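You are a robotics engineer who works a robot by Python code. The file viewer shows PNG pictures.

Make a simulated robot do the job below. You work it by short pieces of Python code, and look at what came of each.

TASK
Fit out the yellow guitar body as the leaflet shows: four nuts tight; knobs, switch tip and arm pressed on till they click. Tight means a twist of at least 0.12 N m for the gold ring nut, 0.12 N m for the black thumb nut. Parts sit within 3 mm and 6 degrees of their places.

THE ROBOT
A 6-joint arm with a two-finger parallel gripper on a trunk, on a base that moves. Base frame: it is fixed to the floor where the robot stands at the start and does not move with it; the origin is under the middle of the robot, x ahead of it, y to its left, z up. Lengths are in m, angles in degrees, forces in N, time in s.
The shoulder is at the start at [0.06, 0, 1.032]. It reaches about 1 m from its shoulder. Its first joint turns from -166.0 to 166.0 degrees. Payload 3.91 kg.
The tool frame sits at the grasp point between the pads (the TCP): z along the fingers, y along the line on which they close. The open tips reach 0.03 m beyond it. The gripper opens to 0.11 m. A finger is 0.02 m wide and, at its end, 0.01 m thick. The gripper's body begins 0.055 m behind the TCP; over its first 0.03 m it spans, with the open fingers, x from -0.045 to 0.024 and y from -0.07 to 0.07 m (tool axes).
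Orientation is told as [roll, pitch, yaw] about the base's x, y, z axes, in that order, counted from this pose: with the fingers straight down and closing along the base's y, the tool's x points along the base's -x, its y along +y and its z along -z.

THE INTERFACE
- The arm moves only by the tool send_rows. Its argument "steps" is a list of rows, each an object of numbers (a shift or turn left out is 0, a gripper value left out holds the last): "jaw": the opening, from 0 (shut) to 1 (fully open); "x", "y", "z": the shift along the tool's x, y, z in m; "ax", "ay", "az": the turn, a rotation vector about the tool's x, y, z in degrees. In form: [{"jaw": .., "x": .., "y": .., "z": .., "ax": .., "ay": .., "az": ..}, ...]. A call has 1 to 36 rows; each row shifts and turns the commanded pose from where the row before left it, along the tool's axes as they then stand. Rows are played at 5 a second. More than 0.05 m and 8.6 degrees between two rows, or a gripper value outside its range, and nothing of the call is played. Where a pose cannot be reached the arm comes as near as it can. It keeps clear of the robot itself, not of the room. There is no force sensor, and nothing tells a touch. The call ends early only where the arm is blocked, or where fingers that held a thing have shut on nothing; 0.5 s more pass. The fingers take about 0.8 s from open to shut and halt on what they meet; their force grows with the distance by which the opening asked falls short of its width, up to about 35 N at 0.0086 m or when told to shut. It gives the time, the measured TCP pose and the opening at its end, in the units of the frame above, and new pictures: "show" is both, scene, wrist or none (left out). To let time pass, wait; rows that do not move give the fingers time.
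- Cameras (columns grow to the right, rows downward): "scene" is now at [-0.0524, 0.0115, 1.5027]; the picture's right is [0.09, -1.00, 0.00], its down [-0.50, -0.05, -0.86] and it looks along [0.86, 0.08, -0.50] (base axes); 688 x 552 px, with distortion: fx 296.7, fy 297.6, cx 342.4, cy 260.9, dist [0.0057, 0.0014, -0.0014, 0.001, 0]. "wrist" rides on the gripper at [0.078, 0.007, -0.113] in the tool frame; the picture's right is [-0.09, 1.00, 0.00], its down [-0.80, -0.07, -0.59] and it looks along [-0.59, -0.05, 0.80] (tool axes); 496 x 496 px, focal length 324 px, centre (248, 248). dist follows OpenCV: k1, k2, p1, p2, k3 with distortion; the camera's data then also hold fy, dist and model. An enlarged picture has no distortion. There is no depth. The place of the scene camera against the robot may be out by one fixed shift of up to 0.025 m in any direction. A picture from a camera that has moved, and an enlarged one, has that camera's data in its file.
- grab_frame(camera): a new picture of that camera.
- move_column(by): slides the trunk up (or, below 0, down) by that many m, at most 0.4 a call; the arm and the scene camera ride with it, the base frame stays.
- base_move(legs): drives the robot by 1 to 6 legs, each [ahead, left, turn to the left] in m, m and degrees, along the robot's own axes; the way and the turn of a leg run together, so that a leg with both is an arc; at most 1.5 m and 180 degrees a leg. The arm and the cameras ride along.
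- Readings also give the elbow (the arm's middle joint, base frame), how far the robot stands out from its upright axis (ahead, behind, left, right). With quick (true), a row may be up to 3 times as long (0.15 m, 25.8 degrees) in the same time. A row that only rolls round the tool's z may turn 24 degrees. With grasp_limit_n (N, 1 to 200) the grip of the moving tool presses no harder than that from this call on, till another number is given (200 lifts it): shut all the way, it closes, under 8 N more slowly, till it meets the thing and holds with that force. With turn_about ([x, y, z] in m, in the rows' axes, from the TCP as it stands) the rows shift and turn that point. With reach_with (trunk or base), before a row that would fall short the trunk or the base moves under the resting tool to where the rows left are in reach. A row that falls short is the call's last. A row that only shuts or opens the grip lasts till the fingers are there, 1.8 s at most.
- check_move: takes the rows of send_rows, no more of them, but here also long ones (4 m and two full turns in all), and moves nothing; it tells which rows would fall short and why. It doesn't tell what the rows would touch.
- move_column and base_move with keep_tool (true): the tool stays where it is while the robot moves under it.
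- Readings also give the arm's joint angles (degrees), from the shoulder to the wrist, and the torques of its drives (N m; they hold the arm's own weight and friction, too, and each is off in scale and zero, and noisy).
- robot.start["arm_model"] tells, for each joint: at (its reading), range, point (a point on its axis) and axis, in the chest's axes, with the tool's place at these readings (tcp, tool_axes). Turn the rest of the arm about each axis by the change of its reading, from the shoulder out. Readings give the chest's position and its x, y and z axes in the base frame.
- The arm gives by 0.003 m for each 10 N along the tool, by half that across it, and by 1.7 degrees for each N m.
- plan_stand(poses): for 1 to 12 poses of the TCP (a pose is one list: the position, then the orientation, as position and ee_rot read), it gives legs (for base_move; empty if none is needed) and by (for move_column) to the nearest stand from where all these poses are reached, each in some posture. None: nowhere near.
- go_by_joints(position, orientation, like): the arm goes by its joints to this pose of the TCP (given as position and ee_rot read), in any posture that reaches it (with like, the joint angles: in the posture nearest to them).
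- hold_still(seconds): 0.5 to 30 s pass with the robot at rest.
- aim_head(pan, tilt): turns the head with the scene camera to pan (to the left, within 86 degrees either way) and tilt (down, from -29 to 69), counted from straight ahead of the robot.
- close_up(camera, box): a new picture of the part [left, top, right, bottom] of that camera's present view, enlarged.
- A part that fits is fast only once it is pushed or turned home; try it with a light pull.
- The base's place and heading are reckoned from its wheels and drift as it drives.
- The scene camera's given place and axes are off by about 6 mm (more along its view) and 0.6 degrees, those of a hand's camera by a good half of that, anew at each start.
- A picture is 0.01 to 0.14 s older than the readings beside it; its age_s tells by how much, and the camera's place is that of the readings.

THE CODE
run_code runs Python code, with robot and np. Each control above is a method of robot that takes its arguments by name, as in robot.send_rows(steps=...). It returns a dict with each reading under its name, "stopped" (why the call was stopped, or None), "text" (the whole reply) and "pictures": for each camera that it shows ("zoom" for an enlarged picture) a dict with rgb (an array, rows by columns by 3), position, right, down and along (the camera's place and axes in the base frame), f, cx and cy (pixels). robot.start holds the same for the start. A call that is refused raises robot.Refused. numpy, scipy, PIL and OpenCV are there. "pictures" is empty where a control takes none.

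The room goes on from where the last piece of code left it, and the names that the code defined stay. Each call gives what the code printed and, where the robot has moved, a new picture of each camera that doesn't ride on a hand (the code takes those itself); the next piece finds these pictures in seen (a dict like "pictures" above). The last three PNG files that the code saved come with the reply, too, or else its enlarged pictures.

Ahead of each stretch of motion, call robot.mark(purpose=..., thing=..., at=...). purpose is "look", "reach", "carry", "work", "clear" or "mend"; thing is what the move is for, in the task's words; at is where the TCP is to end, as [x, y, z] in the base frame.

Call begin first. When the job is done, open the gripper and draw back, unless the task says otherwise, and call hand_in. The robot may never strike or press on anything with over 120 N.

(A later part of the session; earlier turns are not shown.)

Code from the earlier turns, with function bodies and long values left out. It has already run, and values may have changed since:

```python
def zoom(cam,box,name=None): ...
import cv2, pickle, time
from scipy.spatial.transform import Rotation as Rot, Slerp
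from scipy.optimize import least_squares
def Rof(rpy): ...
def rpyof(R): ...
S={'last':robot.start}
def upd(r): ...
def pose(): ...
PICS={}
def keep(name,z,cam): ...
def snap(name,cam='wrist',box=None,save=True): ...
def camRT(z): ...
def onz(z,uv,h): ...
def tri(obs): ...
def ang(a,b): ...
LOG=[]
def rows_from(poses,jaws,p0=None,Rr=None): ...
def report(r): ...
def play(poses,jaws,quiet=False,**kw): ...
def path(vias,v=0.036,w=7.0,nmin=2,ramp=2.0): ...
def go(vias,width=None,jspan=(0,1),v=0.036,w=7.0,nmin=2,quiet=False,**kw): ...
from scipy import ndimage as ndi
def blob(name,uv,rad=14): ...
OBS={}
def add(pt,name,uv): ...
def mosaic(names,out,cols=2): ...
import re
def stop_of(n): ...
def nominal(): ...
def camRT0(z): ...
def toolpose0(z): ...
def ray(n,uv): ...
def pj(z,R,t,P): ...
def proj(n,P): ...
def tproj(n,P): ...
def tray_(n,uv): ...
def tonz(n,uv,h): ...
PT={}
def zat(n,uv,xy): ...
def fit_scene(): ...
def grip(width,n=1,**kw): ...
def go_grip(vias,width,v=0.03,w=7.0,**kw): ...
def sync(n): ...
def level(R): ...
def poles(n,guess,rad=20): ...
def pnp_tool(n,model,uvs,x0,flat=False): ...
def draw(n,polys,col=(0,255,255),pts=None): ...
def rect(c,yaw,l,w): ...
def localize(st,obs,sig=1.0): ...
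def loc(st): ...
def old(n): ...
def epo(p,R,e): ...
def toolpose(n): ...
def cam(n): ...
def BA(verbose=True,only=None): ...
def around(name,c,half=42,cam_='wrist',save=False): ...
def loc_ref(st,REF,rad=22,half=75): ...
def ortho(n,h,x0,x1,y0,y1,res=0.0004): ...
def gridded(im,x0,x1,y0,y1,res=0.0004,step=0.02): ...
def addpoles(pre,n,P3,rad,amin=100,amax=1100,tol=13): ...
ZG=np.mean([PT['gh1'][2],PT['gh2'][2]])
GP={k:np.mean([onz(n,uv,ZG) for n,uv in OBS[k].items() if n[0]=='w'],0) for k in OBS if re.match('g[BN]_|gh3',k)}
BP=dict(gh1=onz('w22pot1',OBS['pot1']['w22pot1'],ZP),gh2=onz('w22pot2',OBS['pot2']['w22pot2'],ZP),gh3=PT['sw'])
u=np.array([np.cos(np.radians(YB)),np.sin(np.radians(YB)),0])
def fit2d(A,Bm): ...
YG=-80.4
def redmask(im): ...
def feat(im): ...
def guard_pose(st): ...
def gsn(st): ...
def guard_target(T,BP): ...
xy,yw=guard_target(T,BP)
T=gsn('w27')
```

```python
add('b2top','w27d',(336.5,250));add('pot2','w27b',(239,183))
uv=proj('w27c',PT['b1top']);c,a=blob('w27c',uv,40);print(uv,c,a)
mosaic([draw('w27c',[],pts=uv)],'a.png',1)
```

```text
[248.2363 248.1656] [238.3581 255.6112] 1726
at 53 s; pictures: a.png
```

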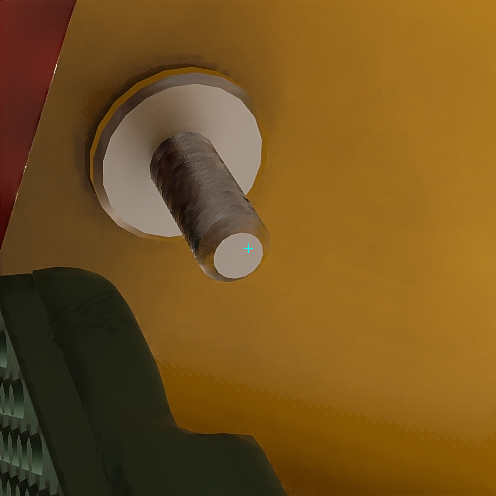

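```python
add('b1top','w27c',(238.4,255.6))
GT={k:T(GP[k]) for k in BP}
BA(only='b.top|kB|sw|pot|[cb]q[05]$|gh')
ZP=PT['pot2'][2];ZB=np.mean([PT[f'{c}q{i}'][2] for c in 'cb' for i in range(12)])-0.0122;print(ZP,ZB)
BP=dict(gh1=onz('w22pot1',OBS['pot1']['w22pot1'],ZP),gh2=PT['pot2'],gh3=PT['sw'])
BP['gB']=np.mean([onz('w18b',OBS['kB_'+k]['w18b'],ZB) for k in 'ab'],0)+.0359*u;BP['gN']=np.mean([onz('w18c',OBS['kN_'+k]['w18c'],ZB) for k in 'ab'],0)+.0359*u
print(BP)
def gerr(st):
    p,R=toolpose(st);print(p,rpyof(R))
    for k in BP: print(k,((p+R@GT[k]-BP[k])[:2]*1e3).round(1),(p+R@GT[k])[2].round(4))
gerr('w27')
th,M,t,e=fit2d([Rof([0,0,YG])@GT[k] for k in BP],[BP[k] for k in BP]);xy,yw=t,YG+th;print(xy,yw,e)
```

```text
cam [-0.93 -0.85 -2.15 -4.21  0.83  0.6  -0.46  0.82  0.04 -1.18  0.61  0.65] sd [0.31 0.2  0.76 0.92 1.   0.85 0.12 0.18 0.59 0.33 0.29 1.5 ] rms 0.27 t [ 0.0776  0.006  -0.1154]
w23 [0.01 0.13 0.   0.25 0.01 0.03]
w24 [-0.35  0.35 -0.17  0.07  0.11  0.09]
w27 [ 0.12  0.17  0.2   0.08 -0.22  0.01]
gh1 [ 0.6561 -0.0111  0.8832] [0.3 0.4 0.9] [0.4 0.4 0.4 0.1 0.4 0.2]
swtop [0.6703 0.2203 0.9191] [1.8 0.9 2.8] [1.2 0.3]
gh2 [ 0.6569 -0.071   0.8833] [0.3 0.4 0.9] [0.1 0.1 0.2 1.3 0.8 0.5 0.3]
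kB_a [0.7378 0.2974 0.9037] [0.4 0.3 1.6] [1.  0.6]
kB_b [0.7471 0.3353 0.904 ] [0.6 0.2 2.3] [0.1 0.1]
cq0 [0.7302 0.2183 0.9142] [0.3 0.4 0.9] [0.2 0.6 0.2 0.4 0.3]
cq5 [0.7788 0.206  0.9136] [0.7 1.  1.4] [0.2 0.2 0.4]
b1top [0.7555 0.3736 0.9264] [0.3 0.2 0.9] [0.4 0.4 0.4 0.7]
b2top [0.8272 0.356  0.9263] [0.5 0.2 0.9] [0.2 0.2 0. ]
sw [0.6677 0.2212 0.9241] [0.3 0.6 1.5] [0.1 0.1]
pot2 [0.7063 0.3857 0.9252] [0.3 0.2 0.9] [0.8 0.5]
bq0 [0.7508 0.305  0.9146] [0.4 0.2 1.2] [0.4 0.4]
bq5 [0.7988 0.2937 0.9149] [0.6 0.3 1.2] [0.1 0.1]
0.92520025269457 0.9023121603732974
{'gh1': array([0.7055, 0.4452, 0.9252]), 'gh2': array([0.7063, 0.3857, 0.9252]), 'gh3': array([0.6677, 0.2212, 0.9241]), 'gB': array([0.7777, 0.3076, 0.9023]), 'gN': array([0.7561, 0.2204, 0.9023])}
[0.7091 0.3568 0.9594] [ -0.1288   0.2192 -79.8922]
gh1 [ 0.6 -1.6] 0.9349
gh2 [ 0.9 -1.9] 0.9344
gh3 [ 1.6 -3.2] 0.9332
gB [ 0.8 -1.8] 0.934
gN [ 1.7 -2.3] 0.9334
[0.7081 0.3591] -80.17517979650732 [[ 0.1252  0.6386]
 [ 0.1501  0.3037]
 [-0.0171 -0.7771]
 [-0.3393  0.098 ]
 [ 0.0811 -0.2632]]
at 53 s; pictures: none, as the robot has not moved
```

```python
ZG=np.mean([PT['gh1'][2],PT['gh2'][2]])
GP={k:np.mean([onz(n,uv,ZG) for n,uv in OBS[k].items() if n[0]=='w'],0) for k in OBS if re.match('g[BN]_|gh3',k)}
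GP['gh1']=PT['gh1'].copy();GP['gh2']=PT['gh2'].copy()
for w_ in 'BN': GP['g'+w_]=np.mean([GP[f'g{w_}_{k}'] for k in 'abcd'],0)
T=guard_pose('w26');GT={k:T(GP[k]) for k in BP}
th,M,t,e=fit2d([Rof([0,0,YG])@GT[k] for k in BP],[BP[k] for k in BP]);xy,yw=t,YG+th;print(xy,yw,e.round(1).tolist(),GT['gh2'])
def loc_posts(st,keys=('b1top','b2top')):
    snap(st,save=False);obs=[]
    for k in keys:
        n=st+k;around(n,proj(st,PT[k]));uv=proj(n,PT[k]);c,a=blob(n,uv,42);print(k,(c-uv).round(1),a)
        if 900<a<3500: obs.append((n,PT[k],c))
    if obs: localize(st,obs)
sync('w27')
r=go([((xy[0],xy[1],0.9545),yw),((xy[0],xy[1],0.9445),yw)],v=0.005)
loc_posts('w28');gerr('w28');around('w28b',tproj('w28',GT['gh2']));snap('s28g','scene',[235,275,375,387])
mosaic(['w28b','w28b1top','w28b2top'],'a.png',3)
```

```text
guard in hand: shift mm [-0.35  1.29  0.25] turn deg [ 0.   -0.08  0.21] n 400 med 0.2
[0.7082 0.3589] -80.1566332559469 [[0.1, 0.6], [0.1, 0.3], [-0.0, -0.7], [-0.2, 0.1], [0.0, -0.3]] [0.027  0.0029 0.0247]
t 54.3 pos [0.707, 0.3587, 0.9446] rot [0.2, -0.2, -80.3] grip 0.0537 err mm [-1.2 -0.2  0.1] stopped None
   q [-31.5, 45.3, 0.0, 73.8, -0.5, 60.6, 112.2] tau [0.13, -31.27, 0.1, -7.84, -0.74, -0.05, 0.01]
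b1top [-7.4 -0.2] 1903
b2top [-11.   -0.9] 1521
loc w28 [ 0.39  0.25  0.48  0.01 -0.59  0.48] [-0.4  0.1  0.7  0. ]
[0.7078 0.359  0.9452] [  0.2559  -0.256  -80.3392]
gh1 [0.1 0.7] 0.9202
gh2 [0.  0.4] 0.9204
gh3 [-0.7 -0.5] 0.9204
gB [-0.6 -0.1] 0.921
gN [-0.6 -0.4] 0.921
at 54 s; pictures: scene, s28g.png, a.png
```

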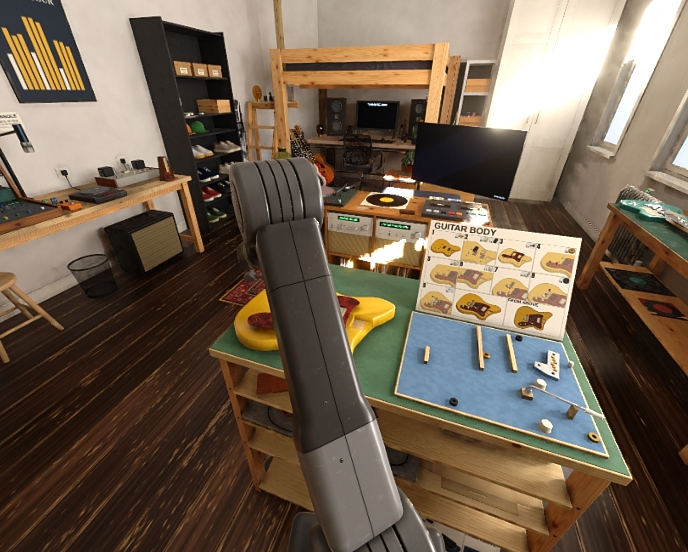

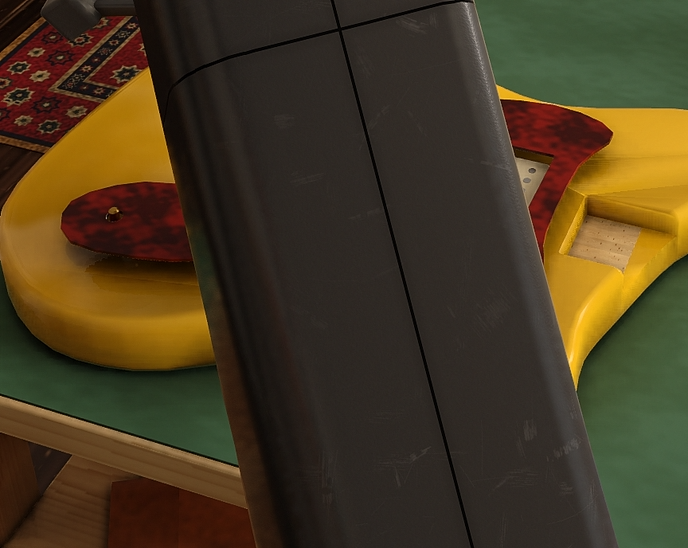

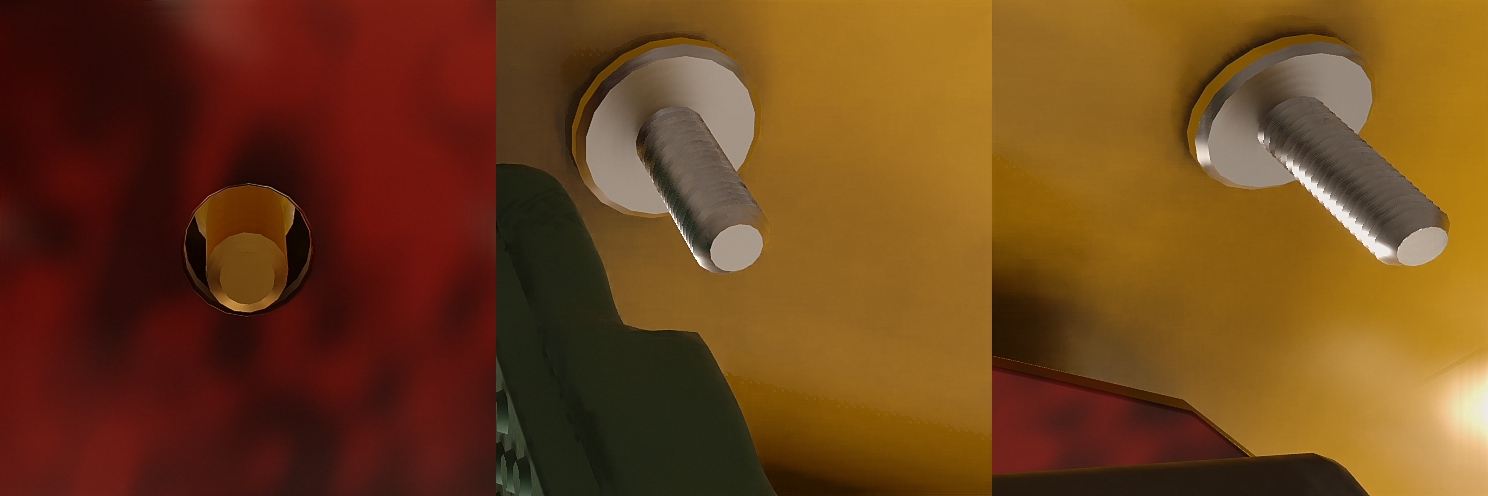

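```python
add('pot2','w28b',(246.5,273))
for k in('b1top','b2top'): add(k,'w28'+k,blob('w28'+k,proj('w28'+k,PT[k]),42)[0])
sync('w28')
r=go([((xy[0],xy[1],0.9425),yw),((xy[0],xy[1],0.9338),yw)],v=0.004)
loc_posts('w29');gerr('w29');around('w29b',tproj('w29',GT['gh2']));snap('s29g','scene',[235,275,375,387]);gsn('w29')
mosaic(['w29b','w29a'],'a.png',2)
```

```text
t 55.6 pos [0.7095, 0.3584, 0.9308] rot [-0.3, 0.2, -80.4] grip 0.0536 err mm [ 1.3 -0.5 -3. ] stopped None
   q [-31.2, 46.5, 0.0, 73.9, 0.4, 59.7, 111.4] tau [0.38, -30.72, 0.26, -7.66, -0.73, -0.03, 0.0]
b1top [ 6.  -9.9] 2163
code9:6: RuntimeWarning: Mean of empty slice.
  c=im[v-1:v+2,u-1:u+2].mean((0,1)); bord=np.r_[sub[0],sub[-1],sub[:,0],sub[:,-1]]; b=np.median(bord,0)
numpy/_core/_methods.py:136: RuntimeWarning: invalid value encountered in divide
  ret = um.true_divide(
Traceback (most recent call last):
  File "code51", line 6, in <module>
    loc_posts('w29');gerr('w29');around('w29b',tproj('w29',GT['gh2']));snap('s29g','scene',[235,275,375,387]);gsn('w29')
    ~~~~~~~~~^^^^^^^
  File "code50", line 11, in loc_posts
    n=st+k;around(n,proj(st,PT[k]));uv=proj(n,PT[k]);c,a=blob(n,uv,42);print(k,(c-uv).round(1),a)
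                                                         ~~~~^^^^^^^^^
  File "code9", line 7, in blob
    t=((sub-b)@(c-b))/((c-b)@(c-b)); lab,n=ndi.label(t>0.5); m=ndi.binary_fill_holes(lab==lab[v-y0,u-x0])
                                                                                          ~~~^^^^^^^^^^^
IndexError: index 42 is out of bounds for axis 1 with size 12
at 56 s; pictures: scene, 206_zoom.png, 207_zoom.png
```

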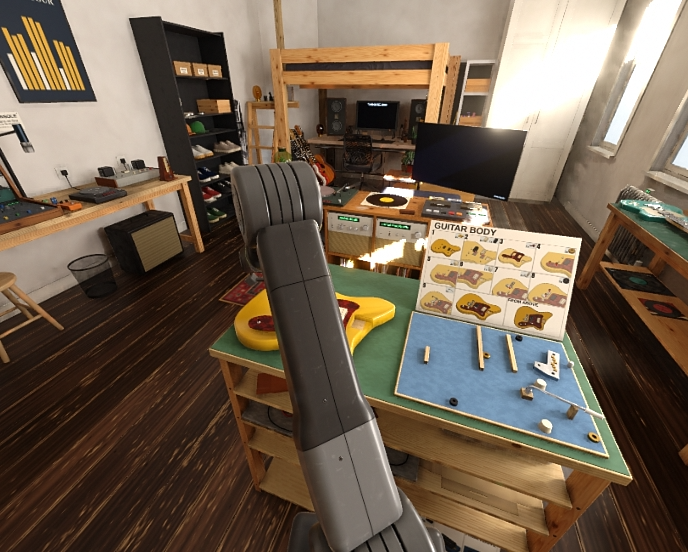

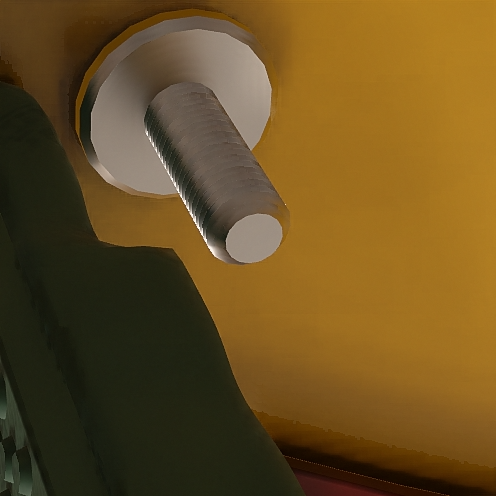

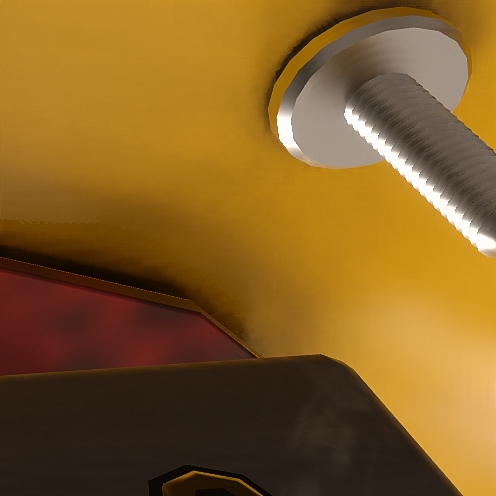

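```python
loc_posts('w29',('b1top',));gerr('w29');around('w29b',tproj('w29',GT['gh2']));snap('s29g','scene',[235,275,375,387]);gsn('w29')
mosaic(['w29b','w29a'],'a.png',2)
for L in LOG:
    r_=L['r'];print(r_['t'],((np.array(r_['position'])-L['cp'])*1e3).round(1),(np.array(r_['ee_rot'])-rpyof(L['cR'])).round(1),r_['chest position'])
```

```text
b1top [ 6.  -9.9] 2162
loc w29 [-0.29 -0.67  0.21 -0.01 -0.07 -0.22] [-0.2  0.4]
[0.7087 0.3583 0.9323] [ -0.3215   0.1471 -80.3909]
gh1 [0.8 0.1] 0.9078
gh2 [ 0.6 -0.2] 0.9077
gh3 [-0.2 -1.1] 0.9073
gB [-0.1 -0.7] 0.9071
gN [-0.2 -1. ] 0.9069
guard in hand: shift mm [-0.3   1.29  0.16] turn deg [-0.08  0.04  0.16] n 400 med 0.37
2.7 [ 0.2 -0.7  0.3] [ 0.2  0.  -0.1] [0.002, -0.0004, 1.0327]
5.0 [-0.5 -0.3  1.1] [ 0.1  0.1 -0.1] [0.0023, -0.0006, 1.0327]
8.4 [-0.8 -0.7  1.4] [-0.1  0.  -0.1] [0.0008, -0.0012, 1.0313]
10.0 [-0.1 -1.1  2. ] [ 0.  -0.1  0.1] [0.0009, -0.0015, 1.0313]
11.1 [-0.  -0.3 -1.7] [ 0.  -0.1  0. ] [0.0011, -0.0015, 1.0313]
12.5 [ 0.5 -0.6 -1.3] [-0.1 -0.1  0. ] [0.001, -0.0015, 1.0314]
15.8 [ 1.6  0.6 -1. ] [ 0.1  0.  -0.1] [0.0023, 0.0006, 1.0328]
17.7 [1.1 0.5 0.7] [ 0.2  0.4 -0.1] [0.0025, 0.0009, 1.0328]
18.7 [ 0.7 -0.8  1.1] [ 0.2 -0.2  0.2] [0.0025, 0.0009, 1.0328]
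20.2 [ 0.2  0.8 -2.2] [-0.   0.  -0.1] [0.0025, 0.001, 1.0328]
20.8 [ 0.5  1.4 -1.6] [-0.5  0.  -0.1] [0.0024, 0.0009, 1.0328]
25.0 [-1.2 -0.9 -1.6] [0.2 0.1 0.3] [0.0031, -0.0003, 1.032]
26.3 [-0.1  1.   0.4] [ 0.   0.2 -0.2] [0.0033, -0.0004, 1.032]
27.9 [0.  0.5 0.7] [-0.3  0.3 -0.3] [0.0033, -0.0004, 1.032]
29.6 [ 1.  -0.1 -0.9] [ 0.1  0.2 -0.1] [0.0032, -0.0003, 1.032]
34.0 [-0.3 -0.7  0.3] [-0.1  0.  -0.1] [0.1342, 0.1227, 1.0331]
35.7 [-0.1 -0.2  1.1] [ 0.5 -0.3 -0.2] [0.1344, 0.1229, 1.0331]
36.6 [ 0.4 -1.5 -1.2] [-0.1  0.2  0.1] [0.1344, 0.1229, 1.0331]
38.3 [-0.6  0.6 -0.5] [0. 0. 0.] [0.1344, 0.1229, 1.0331]
39.0 [-0.5  0.4  0.2] [-0.1  0.1  0. ] [0.1343, 0.1229, 1.0331]
40.5 [ 1.6 -0.7 -0.8] [-0.1 -0.1  0.2] [0.1335, 0.1217, 1.0325]
44.2 [-1.4  0.2 -0.5] [ 0.1  0.4 -0.1] [0.1337, 0.1199, 1.0316]
46.0 [ 1.8 -0.6  0.2] [ 0.  -0.2  0. ] [0.1339, 0.1198, 1.0316]
47.0 [ 1.5 -0.5  0.4] [-0.1 -0.1  0. ] [0.1338, 0.1199, 1.0317]
48.4 [-2.3  1.2 -1.6] [ 0.2 -0.3  0.1] [0.1338, 0.1199, 1.0316]
53.1 [-0.5 -2.   2.1] [-0.1  0.3  0.2] [0.1341, 0.1218, 1.0314]
54.3 [-1.2 -0.2  0.1] [ 0.2 -0.2 -0.1] [0.1341, 0.1219, 1.0314]
55.6 [ 1.3 -0.5 -3. ] [-0.3  0.2 -0.2] [0.1341, 0.1219, 1.0314]
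at 56 s; pictures: s29g.png, a.png
```

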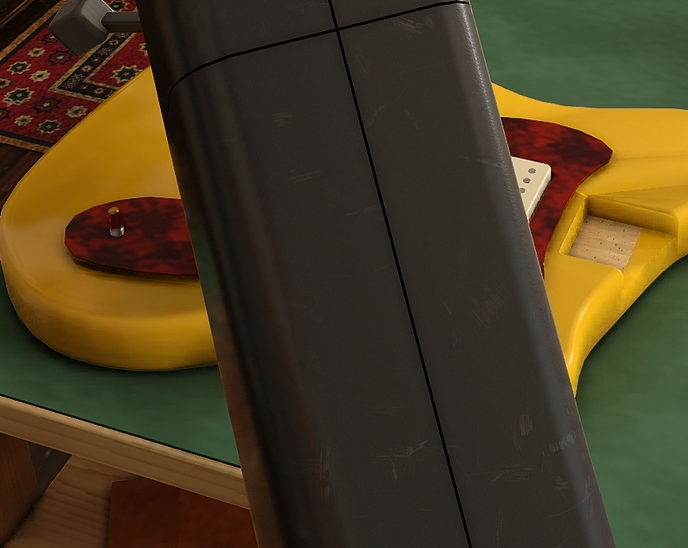

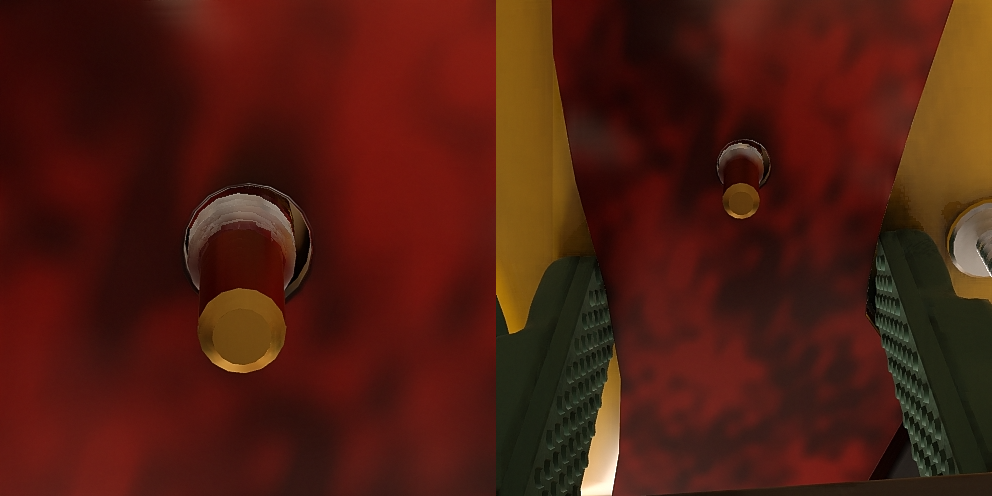

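```python
def trim(st,g=0.3):
    p,R=toolpose(st);S['cp']=S['cp']+g*(p-S['cp']);S['cR']=Rot.from_rotvec(g*Rot.from_matrix(R@S['cR'].T).as_rotvec()).as_matrix()@S['cR']
trim('w29',0.5)
robot.mark(purpose='clear',thing='pickguard',at=[0.70,0.36,1.03])
ps=path([(S['cp']+[0,0,0.035],None),((0.70,0.36,1.04),-70)],v=0.03)
q=(S['cp'],S['cR']);r=play([q]+ps,[0.0582/0.11]+[None]*len(ps))
snap('w30')
for k in('b1top','b2top','pot2','sw'): around('w30'+k,proj('w30',PT[k]))
around('w30bq',proj('w30',BP['gB']+[0,0,.012]),55);around('w30cq',proj('w30',BP['gN']+[0,0,.012]),55)
mosaic(['w30'+k for k in('b1top','b2top','pot2','sw','bq','cq')],'a.png',3)
```

```text
t 57.7 pos [0.7009, 0.3598, 1.0407] rot [0.2, 0.1, -70.0] grip 0.0577 err mm [ 0.9 -0.2  0.7] stopped None
   q [-31.9, 38.1, 0.0, 69.3, 0.0, 72.4, 101.8] tau [0.14, -28.29, 0.2, -8.78, -0.68, -0.06, 0.07]
at 58 s; pictures: scene, w30.png, a.png
```

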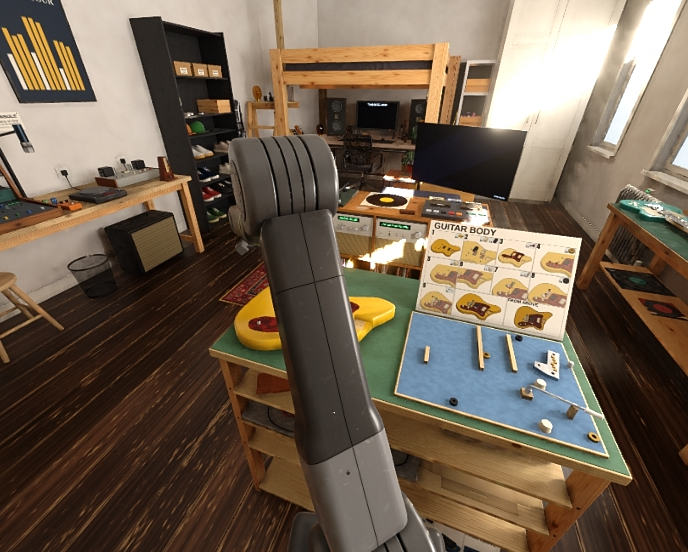

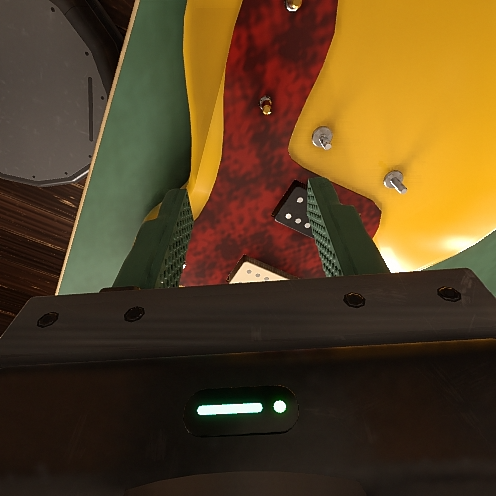

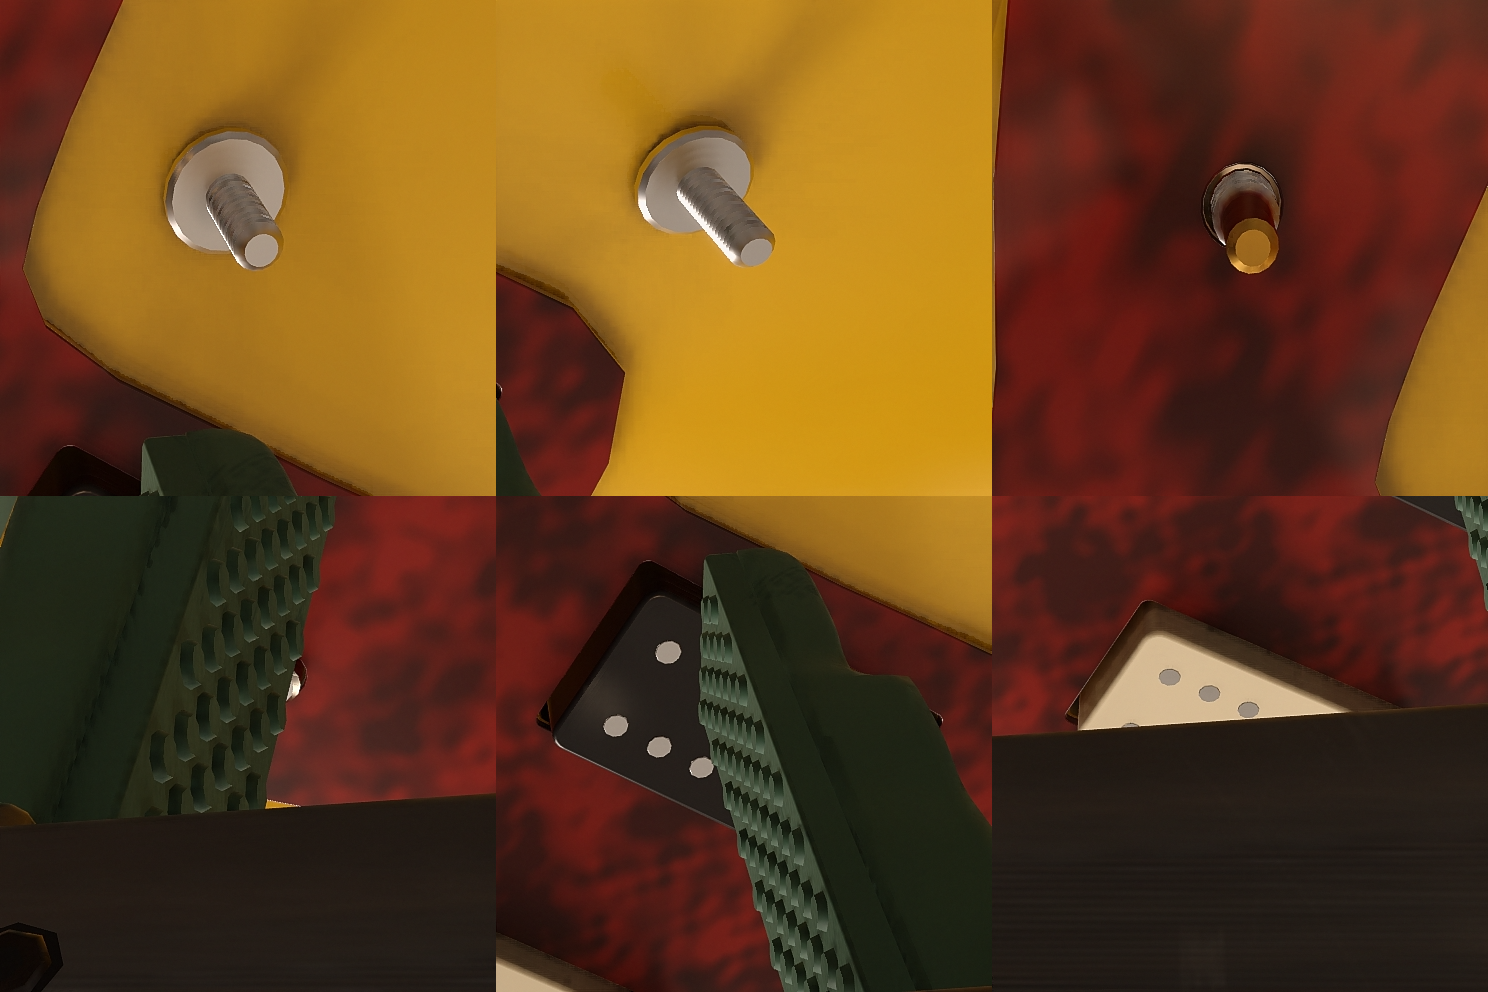

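```python
add('b1top','w30b1top',(261,250));add('b2top','w30b2top',(261,251.5));add('pot2','w30pot2',(260.5,247))
around('w30pot1',(293,20))
print(addpoles('bq','w30bq',[PT[f'bq{i}']+[0.0008,0,0] for i in range(12)],18))
trim('w30')
N2=onz('s27tray',(299.5,207.5),0.875);print(N2)
a=onz('s27tray',(287,276),0.881);b=onz('s27tray',(268,58),0.881);d=(b-a)/np.linalg.norm(b-a);print(ang(a,b),np.cross(d,N2-a)[2])
robot.mark(purpose='reach',thing='gold ring nut',at=[float(N2[0]),float(N2[1]),0.90])
r=go([((N2[0]+0.005,N2[1]+0.06,0.985),62),((N2[0],N2[1],0.945),76)],width=0.04,w=7.8,jspan=(0.3,1))
snap('w31');around('w31a',proj('w31',N2),50)
snap('s31body','scene',[240,275,360,370]);mosaic(['w31a','w30pot1'],'a.png')
```

```text
4
[ 0.6751 -0.1915  0.875 ]
-13.739042725868064 -0.010695005106379461
t 62.4 pos [0.676, -0.1926, 0.9445] rot [-0.2, -0.1, 76.1] grip 0.0395 err mm [ 0.9 -1.1 -0.5] stopped None
   q [26.6, 46.3, 0.0, 71.9, 0.2, 61.5, -102.8] tau [0.56, -29.94, 0.22, -7.81, -0.61, 0.09, -0.06]
at 62 s; pictures: scene, w31.png, s31body.png, a.png
```

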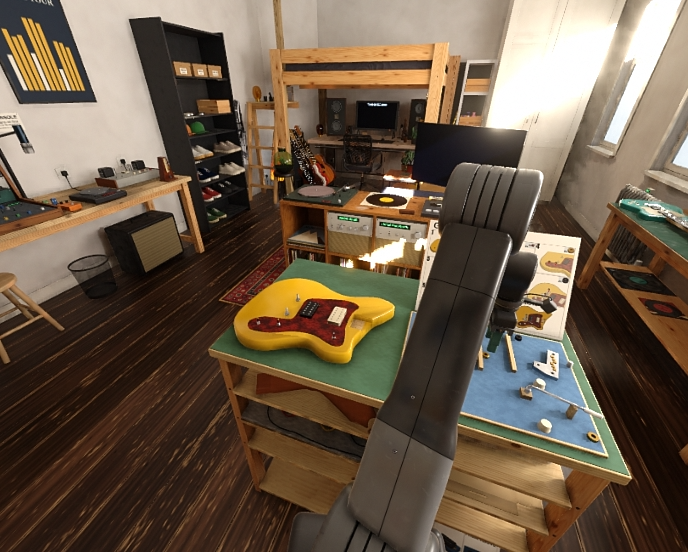

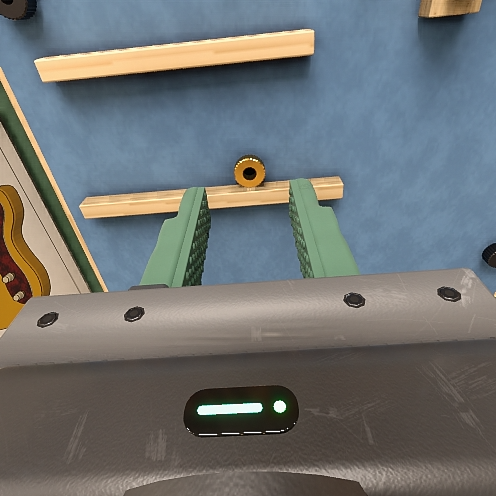

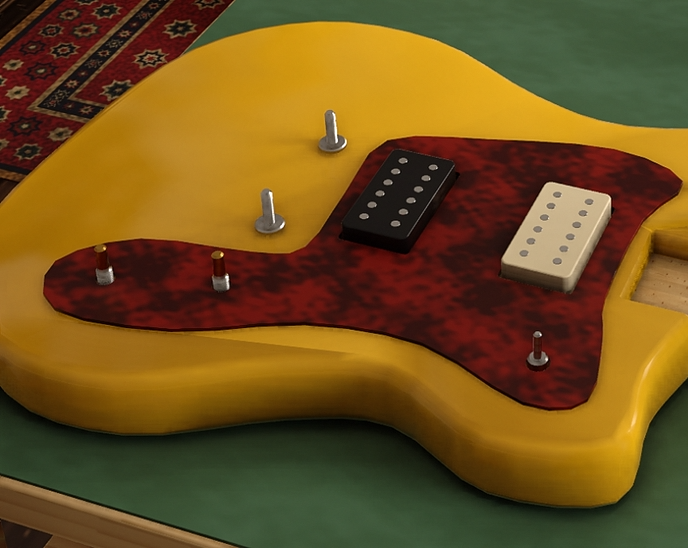

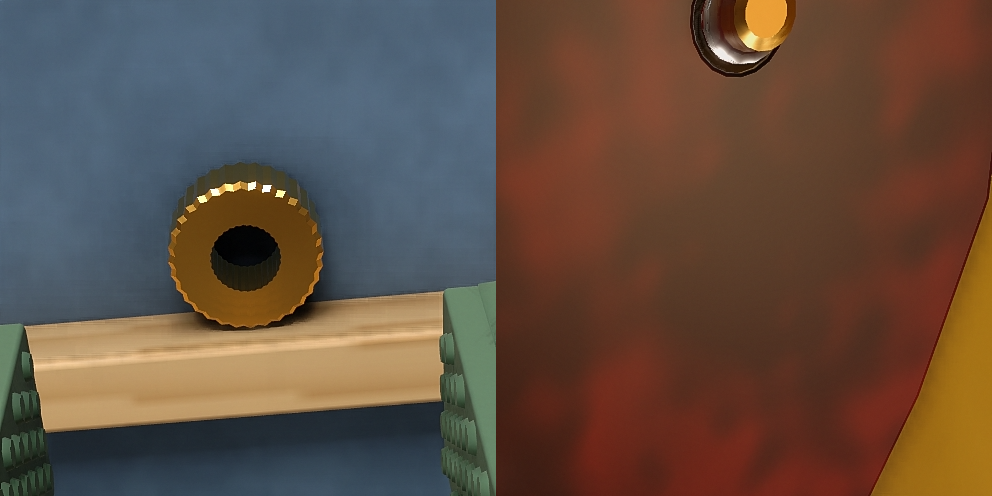

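```python
add('pot1','w30pot1',(270,12.5));add('gold2','w31a',(245.5,258.5));add('gold2','s27tray',(299.5,207.5))
BA(only='b.top|sw|pot|gold')
for k,uv in dict(b1top=(267,190),b2top=(329.5,111),pot1=(99.5,247),pot2=(217.5,253),sw=(537,333.5)).items(): print(k,(onz('s31body',uv,PT[k][2])-onz('s16body',OBS[k]['s16body'],PT[k][2]))*1e3)
ZT=np.mean([PT[f'bp{i}'][2] for i in range(12)])-0.0282;print('tray',ZT)
for hh in (0.874,0.875,0.876):
    c=onz('w31a',(245.5,258.5),hh);D=np.linalg.norm(onz('w31a',(168,262),hh-.001)-onz('w31a',(324,250),hh-.001));dh=np.linalg.norm(onz('w31a',(210.5,260),hh)-onz('w31a',(280.5,256),hh))
    p,R=toolpose('w31');print(c,D,dh,zat('w31a',(241,162),c+R[:,0]*(D/2-0.0005)))
a=onz('w31a',(100,319),ZT);b=onz('w31a',(420,294),ZT);d=(b-a)/np.linalg.norm(b-a);print(ang(b,a),np.cross(d,c-a)[2],zat('w31a',(240,352),onz('w31a',(238,308),ZT)))
```

```text
cam [-0.99 -0.95 -2.13 -4.64  0.95  0.66 -0.46  0.85  0.04 -1.17  0.62  0.66] sd [0.29 0.19 0.74 0.89 0.97 0.82 0.12 0.17 0.59 0.33 0.29 1.5 ] rms 0.45 t [ 0.0776  0.0059 -0.1155]
w27 [ 0.13  0.21  0.24  0.08 -0.37 -0.79]
w28 [ 0.57  0.18  0.59 -0.   -0.8   1.19]
w30 [-1.41 -0.19  0.14 -0.91  0.28  0.03]
swtop [0.6703 0.2203 0.9192] [1.8 0.9 2.8] [1.2 0.3]
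gold1 [ 0.4709 -0.339   0.8764] [0.7 1.4 1.4] [0.4 0.4]
b1top [0.7556 0.3735 0.9265] [0.2 0.2 0.8] [0.4 0.2 0.8 1.4 1.2 0.7]
b2top [0.8272 0.3559 0.9264] [0.3 0.2 0.8] [0.5 0.2 0.5 1.7 2.6]
sw [0.6677 0.2214 0.9245] [0.3 0.6 1.5] [0.  0.1]
pot1 [0.7058 0.4457 0.9242] [0.3 0.3 0.9] [0.1 0.1]
pot2 [0.7063 0.3857 0.9249] [0.2 0.2 0.8] [0.2 1.1 0.6 0.5]
b1top [ 0.6136 -0.0385  0.    ]
b2top [ 0.6292 -0.0465  0.    ]
pot1 [ 0.5575 -0.2535  0.    ]
pot2 [0.6711 0.0034 0.    ]
sw [0.3556 0.583  0.    ]
tray 0.8681319616871962
[ 0.6761 -0.1899  0.874 ] 0.01934904550296321 0.00863042965246718 [ 0.6736 -0.1987  0.8658]
[ 0.6759 -0.1903  0.875 ] 0.019245427503520776 0.008583963142188055 [ 0.6735 -0.1991  0.8669]
[ 0.6758 -0.1907  0.876 ] 0.01914180950407844 0.008537496631909038 [ 0.6734 -0.1994  0.8679]
-14.11810823850945 0.010175565492338452 [ 0.6797 -0.1812  0.8806]
at 62 s; pictures: none, as the robot has not moved
```

```python
trim('w31')
N2=onz('w31a',(245.5,258.5),0.876);Rn=Rof([0,0,76.1])
tgt=N2+Rn[:,0]*0.002;tgt[2]=ZT+0.0315
r=go([(tgt+[0,0,0.014],76.1),(tgt,76.1)],v=0.014,width=0.034)
NB=[203,157,293,247]
def nut_in_tool(n,top,world=True,guess=None):
    """dark hole's centre -> tool frame"""
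    im=PICS[n]['rgb'].astype(float);uv=proj(n,guess) if world else tproj(n,guess)
    return blob(n,uv,75)
snap('w32a','wrist',NB,save=False);uv=proj('w32a',N2)
im=PICS['w32a']['rgb'].astype(int);gold=(im[...,0]>im[...,2]*2+10)&(im[...,0]>im[...,1]*1.25);print(uv,gold.sum())
mosaic([draw('w32a',[],pts=uv)],'a.png',1)
```

```text
t 63.8 pos [0.676, -0.1943, 0.8991] rot [-0.1, -0.2, 76.2] grip 0.0336 err mm [ 0.7 -1.7 -0.5] stopped None
   q [26.7, 50.2, 0.0, 73.2, 0.2, 56.4, -103.0] tau [0.4, -29.63, 0.34, -6.91, -0.64, 0.2, 0.07]
[268.1609 318.3069] 28550
at 64 s; pictures: scene, a.png
```

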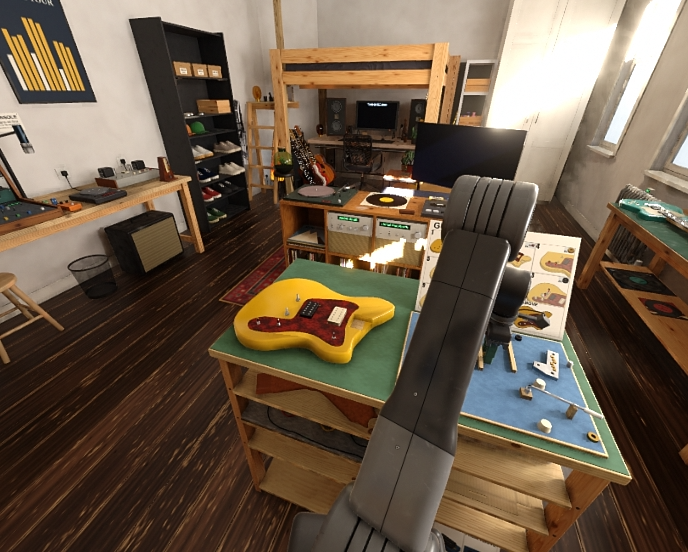

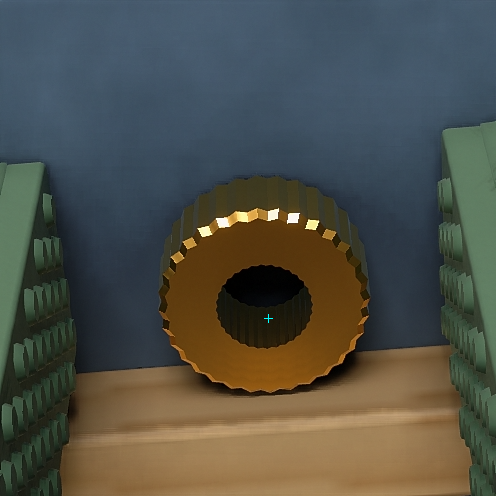

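```python
add('gold2','w32a',(265,307));print(tri([('w31a',(245.5,258.5)),('w32a',(265,307))]),toolpose('w32a')[0])
r=grip(0.0,grasp_limit_n=20)
snap('w33a','wrist',NB,save=False)
if r['grip_width']>0.015:
    p,R=toolpose('w33a');zt=(p[2]+toolpose('w32a')[0][2])/2-0.876;print(p,zt,tonz('w32a',(265,307),zt))
    trim('w33a')
    P=PT['pot1'];robot.mark(purpose='carry',thing='gold ring nut',at=[float(P[0]),float(P[1]),0.942])
    o=tonz('w32a',(265,307),zt);o[1]=0;Rn=Rof([0,0,200]);tgt=P-Rn@o;tgt[2]=P[2]+0.031+0.012
    r=go([(S['cp']+[0,-0.001,0.03],76.1),((0.68,-0.10,0.975),100),(tgt+[0,-0.04,0.012],188),(tgt,200)],w=7.8)
    snap('w34');snap('w34a','wrist',NB,save=False)
    mosaic(['w33a',draw('w34a',[],pts=proj('w34a',P))],'a.png')
```

```text
(array([ 0.677 , -0.1874,  0.8681]), array([0.0001, 0.0001])) [ 0.6759 -0.1948  0.8988]
t 65.1 pos [0.6762, -0.1942, 0.899] rot [0.1, -0.1, 76.1] grip 0.0181 err mm [ 0.9 -1.6 -0.6] stopped None
   q [26.6, 50.3, 0.0, 73.1, 0.1, 56.6, -102.8] tau [0.15, -29.42, 0.23, -6.33, -0.55, 0.04, 0.06]
[ 0.6765 -0.1937  0.8992] 0.023029647298850597 [-0.0028  0.0009  0.023 ]
t 70.0 pos [0.7089, 0.4484, 0.9681] rot [0.0, 0.1, -160.0] grip 0.0181 err mm [0.5 1.7 0.9] stopped None
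   q [-38.5, 48.5, 0.0, 63.5, -0.1, 67.8, -161.5] tau [0.45, -33.0, 0.21, -8.51, -0.78, -0.03, 0.03]
at 70 s; pictures: scene, w34.png, a.png
```

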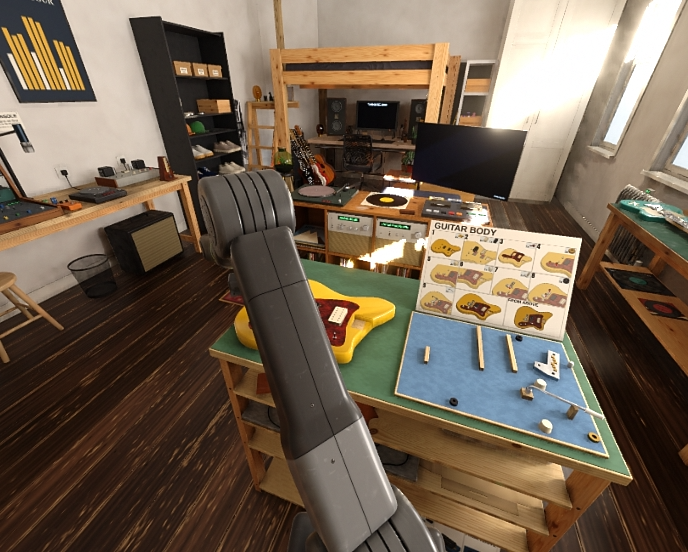

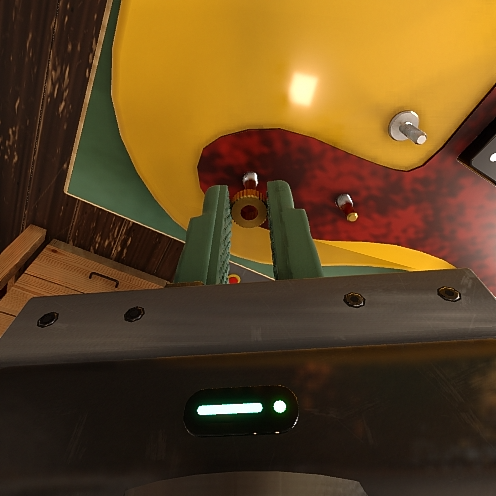

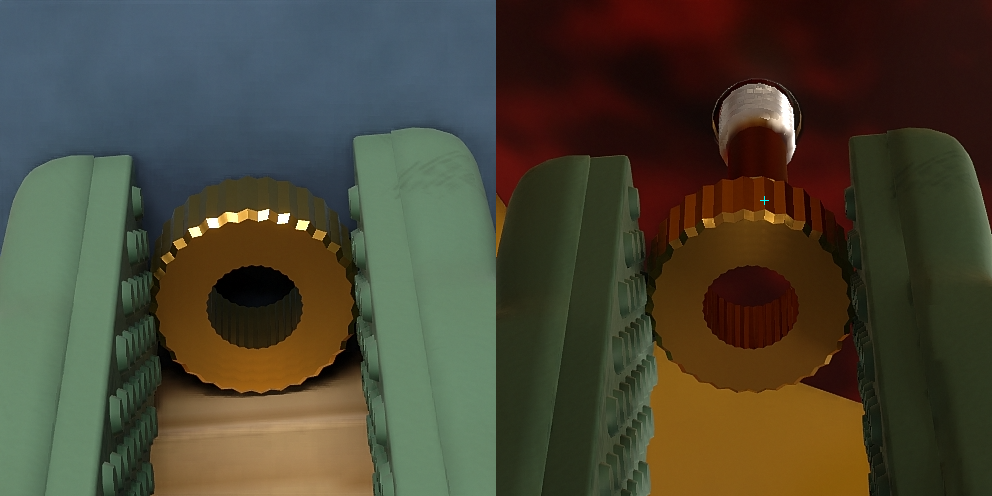

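```python
for a,b in dict(pot1='P1',pot2='P2',b1top='B1',b2top='B2').items():
    for n in list(OBS[a]):
        if stop_of(n)=='w30': add(b,n,OBS[a].pop(n))
    PT[b]=PT[a].copy()
for i in range(12): OBS[f'bq{i}'].pop('w30bq',None)
around('w34P2',proj('w34',PT['P2']));around('w34B1',proj('w34',PT['B1']))
for k in('P2','B1'):
    uv=proj('w34'+k,PT[k]);print(uv,blob('w34'+k,uv,30))
mosaic([draw('w34'+k,[],pts=proj('w34'+k,PT[k])) for k in('P2','B1')],'a.png')
```

```text
[247.8776 247.9295] (array([245.6847, 243.3729]), np.int64(1998))
[247.7367 247.9913] (array([242.2826, 244.4165]), np.int64(1941))
at 70 s; pictures: a.png
```

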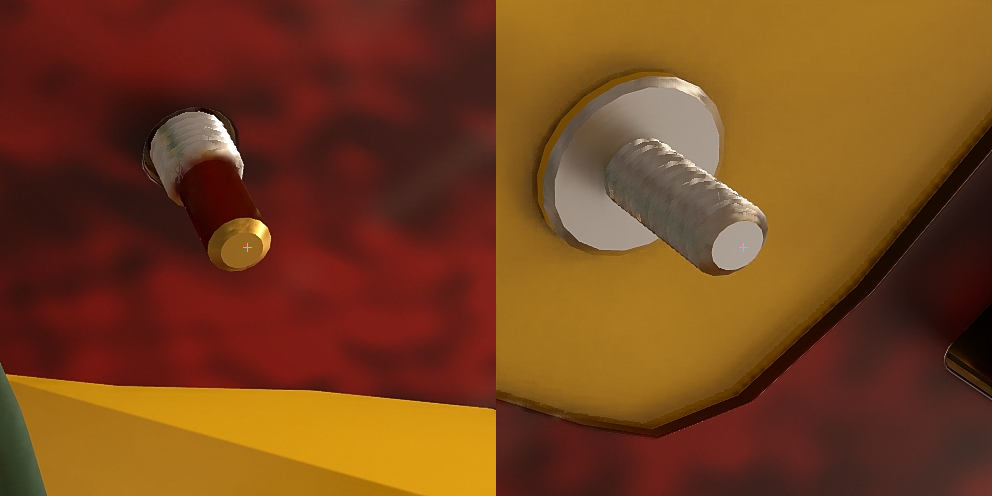

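```python
add('P2','w34P2',(242,249));add('B1','w34B1',(242.3,244.4));loc('w34')
PT['P1'][2]=PT['P2'][2]
print('bush top',zat('w34P2',(209,180),PT['P2']),'guard top',zat('w34P2',(190,149),PT['P2']))
o=tonz('w34a',(255,307),0.023);print(o)
def perr(st,o,P):
    p,R=toolpose(st);q=p+R@o;print(st,'tcp',p,rpyof(R).round(1),'part-post mm',((q-P)*1e3).round(1),'cmd err',((p-S['cp'])*1e3).round(1));return q-P
ob=o+[0,0,0.008]
perr('w34',ob,PT['P1']);trim('w34',0.5)
P=PT['P1'];Rn=Rof([0,0,200]);tgt=P-Rn@ob
r=go([(tgt+[0,0,0.002],200)],v=0.005)
loc_posts('w35',('B1',));e=perr('w35',ob,P);snap('w35a','wrist',NB,save=False)
if np.linalg.norm(e[:2])<0.0013:
    trim('w35',0.5)
    r=go([(tgt+[0,0,-0.011],200)],v=0.005)
    loc_posts('w36',('B1',));e=perr('w36',ob,P);snap('w36a','wrist',NB,save=False)
    mosaic([draw(n,[],pts=proj(n,P)) for n in('w35a','w36a')],'a.png')
```

```text
loc w34 [-0.06 -0.67 -0.29 -0.15 -0.28 -0.43] [ 0.6 -1.8 -0.1  1.5]
bush top [0.7064 0.3856 0.9118] guard top [0.7062 0.3858 0.9048]
[-0.0027  0.      0.023 ]
w34 tcp [0.7076 0.4473 0.9674] [   0.     0.2 -160. ] part-post mm [-0.6  0.7 11.4] cmd err [-0.8  0.7  0.2]
t 71.1 pos [0.7084, 0.4469, 0.9571] rot [0.1, 0.2, -160.0] grip 0.0181 err mm [ 0.1  0.2 -0.8] stopped None
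   q [-38.5, 49.1, 0.0, 64.1, -0.1, 66.6, -161.4] tau [0.44, -32.48, 0.24, -8.37, -0.72, -0.06, -0.02]
B1 [  3.5 -11.8] 2246
loc w35 [-0.77 -0.1   0.2  -0.15  0.12 -0.5 ] [-0.1  0.5]
w35 tcp [0.7074 0.4471 0.9577] [   0.1    0.2 -160.1] part-post mm [-0.8  0.4  1.7] cmd err [-0.9  0.4 -0.2]
t 72.3 pos [0.7083, 0.4465, 0.9449] rot [0.0, -0.4, -160.0] grip 0.0181 err mm [-0.  -0.2 -0. ] stopped None
   q [-38.3, 50.2, 0.0, 64.2, 0.2, 65.9, -161.7] tau [0.5, -32.42, 0.27, -8.11, -0.7, -0.05, -0.01]
B1 [ -0.1 -10.7] 2334
loc w36 [-0.57 -0.23  0.29 -0.2  -0.02 -0.43] [0.  0.4]
w36 tcp [0.7079 0.4462 0.9451] [   0.    -0.4 -160.1] part-post mm [ -0.6  -0.5 -10.9] cmd err [-0.4 -0.5  0.1]
at 72 s; pictures: scene, a.png
```

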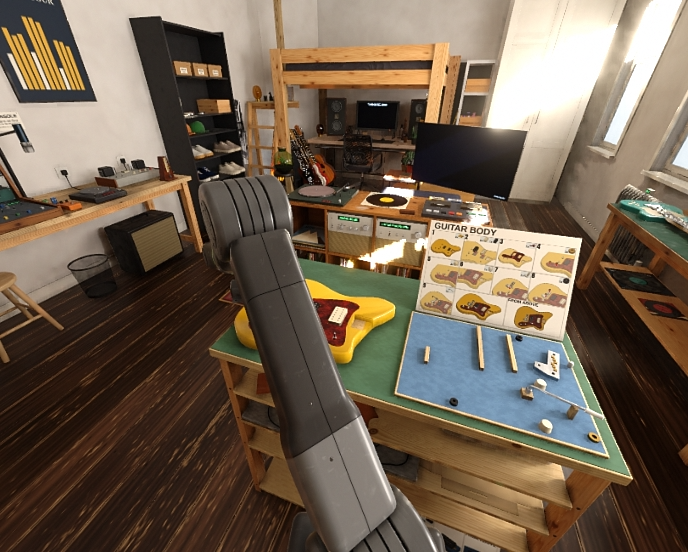

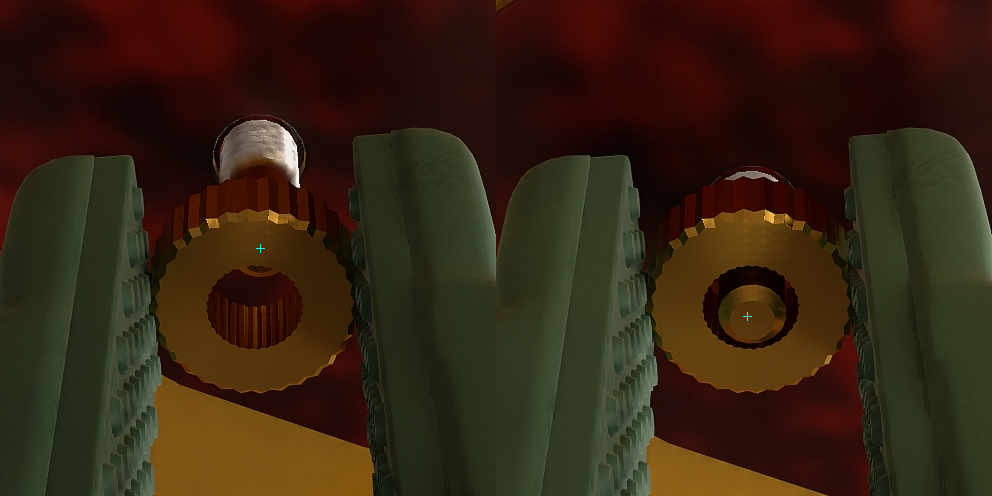

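```python
print(tonz('w36a',(256,320),toolpose('w36')[0][2]-P[2]))
r=go([(tgt+[0.0003,0,-0.0150],200)],v=0.002)
loc_posts('w37',('B1',));e=perr('w37',ob,P);snap('w37a','wrist',NB,save=False)
mosaic([draw(n,[],pts=proj(n,P)) for n in('w37a',)],'a.png',1)
```

```text
[-0.0023  0.0001  0.0201]
t 73.4 pos [0.7088, 0.4463, 0.941] rot [0.0, -0.4, -160.0] grip 0.0181 err mm [ 0.2 -0.4  0.1] stopped None
   q [-38.3, 50.5, 0.0, 64.3, 0.2, 65.4, -161.7] tau [0.32, -33.65, 0.16, -8.03, -0.73, -0.06, 0.02]
B1 [-2.7 -8.7] 2571
loc w37 [-0.39 -0.3   0.3  -0.22 -0.07 -0.35] [0.1 0.3]
w37 tcp [0.7081 0.4463 0.9408] [   0.    -0.3 -160. ] part-post mm [ -0.4  -0.4 -15.1] cmd err [-0.5 -0.4 -0.1]
at 73 s; pictures: scene, a.png
```

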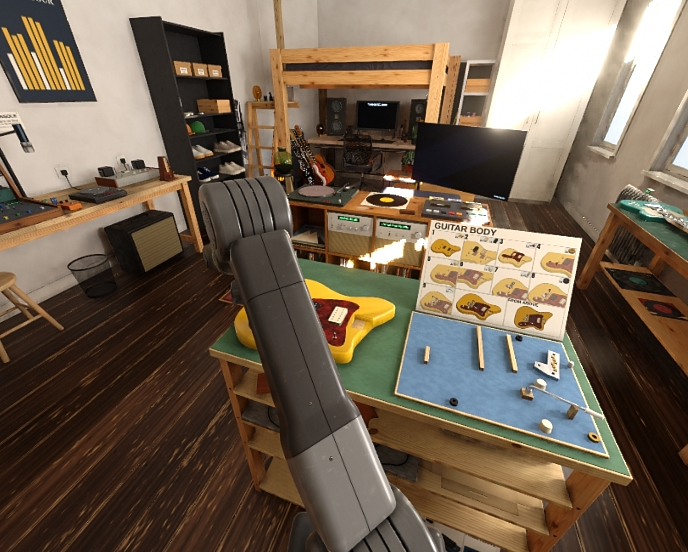

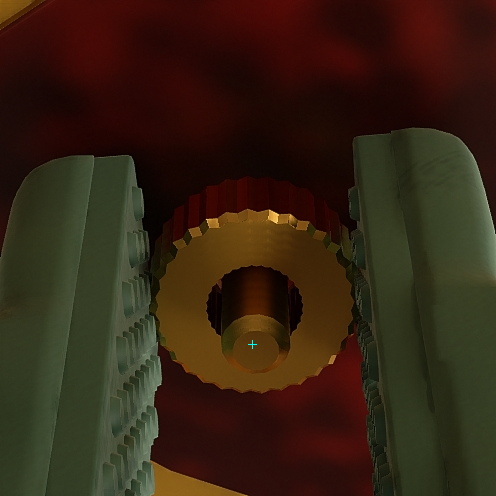

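```python
r=go([(tgt+[0.0003,0,-0.0182],200)],v=0.002)
loc_posts('w38',('B1',));e=perr('w38',ob,P);snap('w38a','wrist',NB,save=False)
mosaic([draw(n,[],pts=proj(n,P)) for n in('w38a',)],'a.png',1)
```

```text
t 74.3 pos [0.7093, 0.4462, 0.9387] rot [0.0, -0.4, -160.0] grip 0.0181 err mm [ 0.7 -0.5  1. ] stopped None
   q [-38.4, 50.8, 0.0, 64.3, 0.1, 65.2, -161.6] tau [-0.54, -31.31, 0.23, -8.73, -0.47, -0.28, 0.01]
B1 [  3.8 -11.1] 2536
loc w38 [-0.67 -0.06  0.19 -0.12 -0.01 -0.42] [-0.1  0.4]
w38 tcp [0.7081 0.4464 0.9388] [   0.    -0.4 -160.1] part-post mm [ -0.4  -0.3 -17.1] cmd err [-0.5 -0.2  1.1]
at 74 s; pictures: scene, a.png
```

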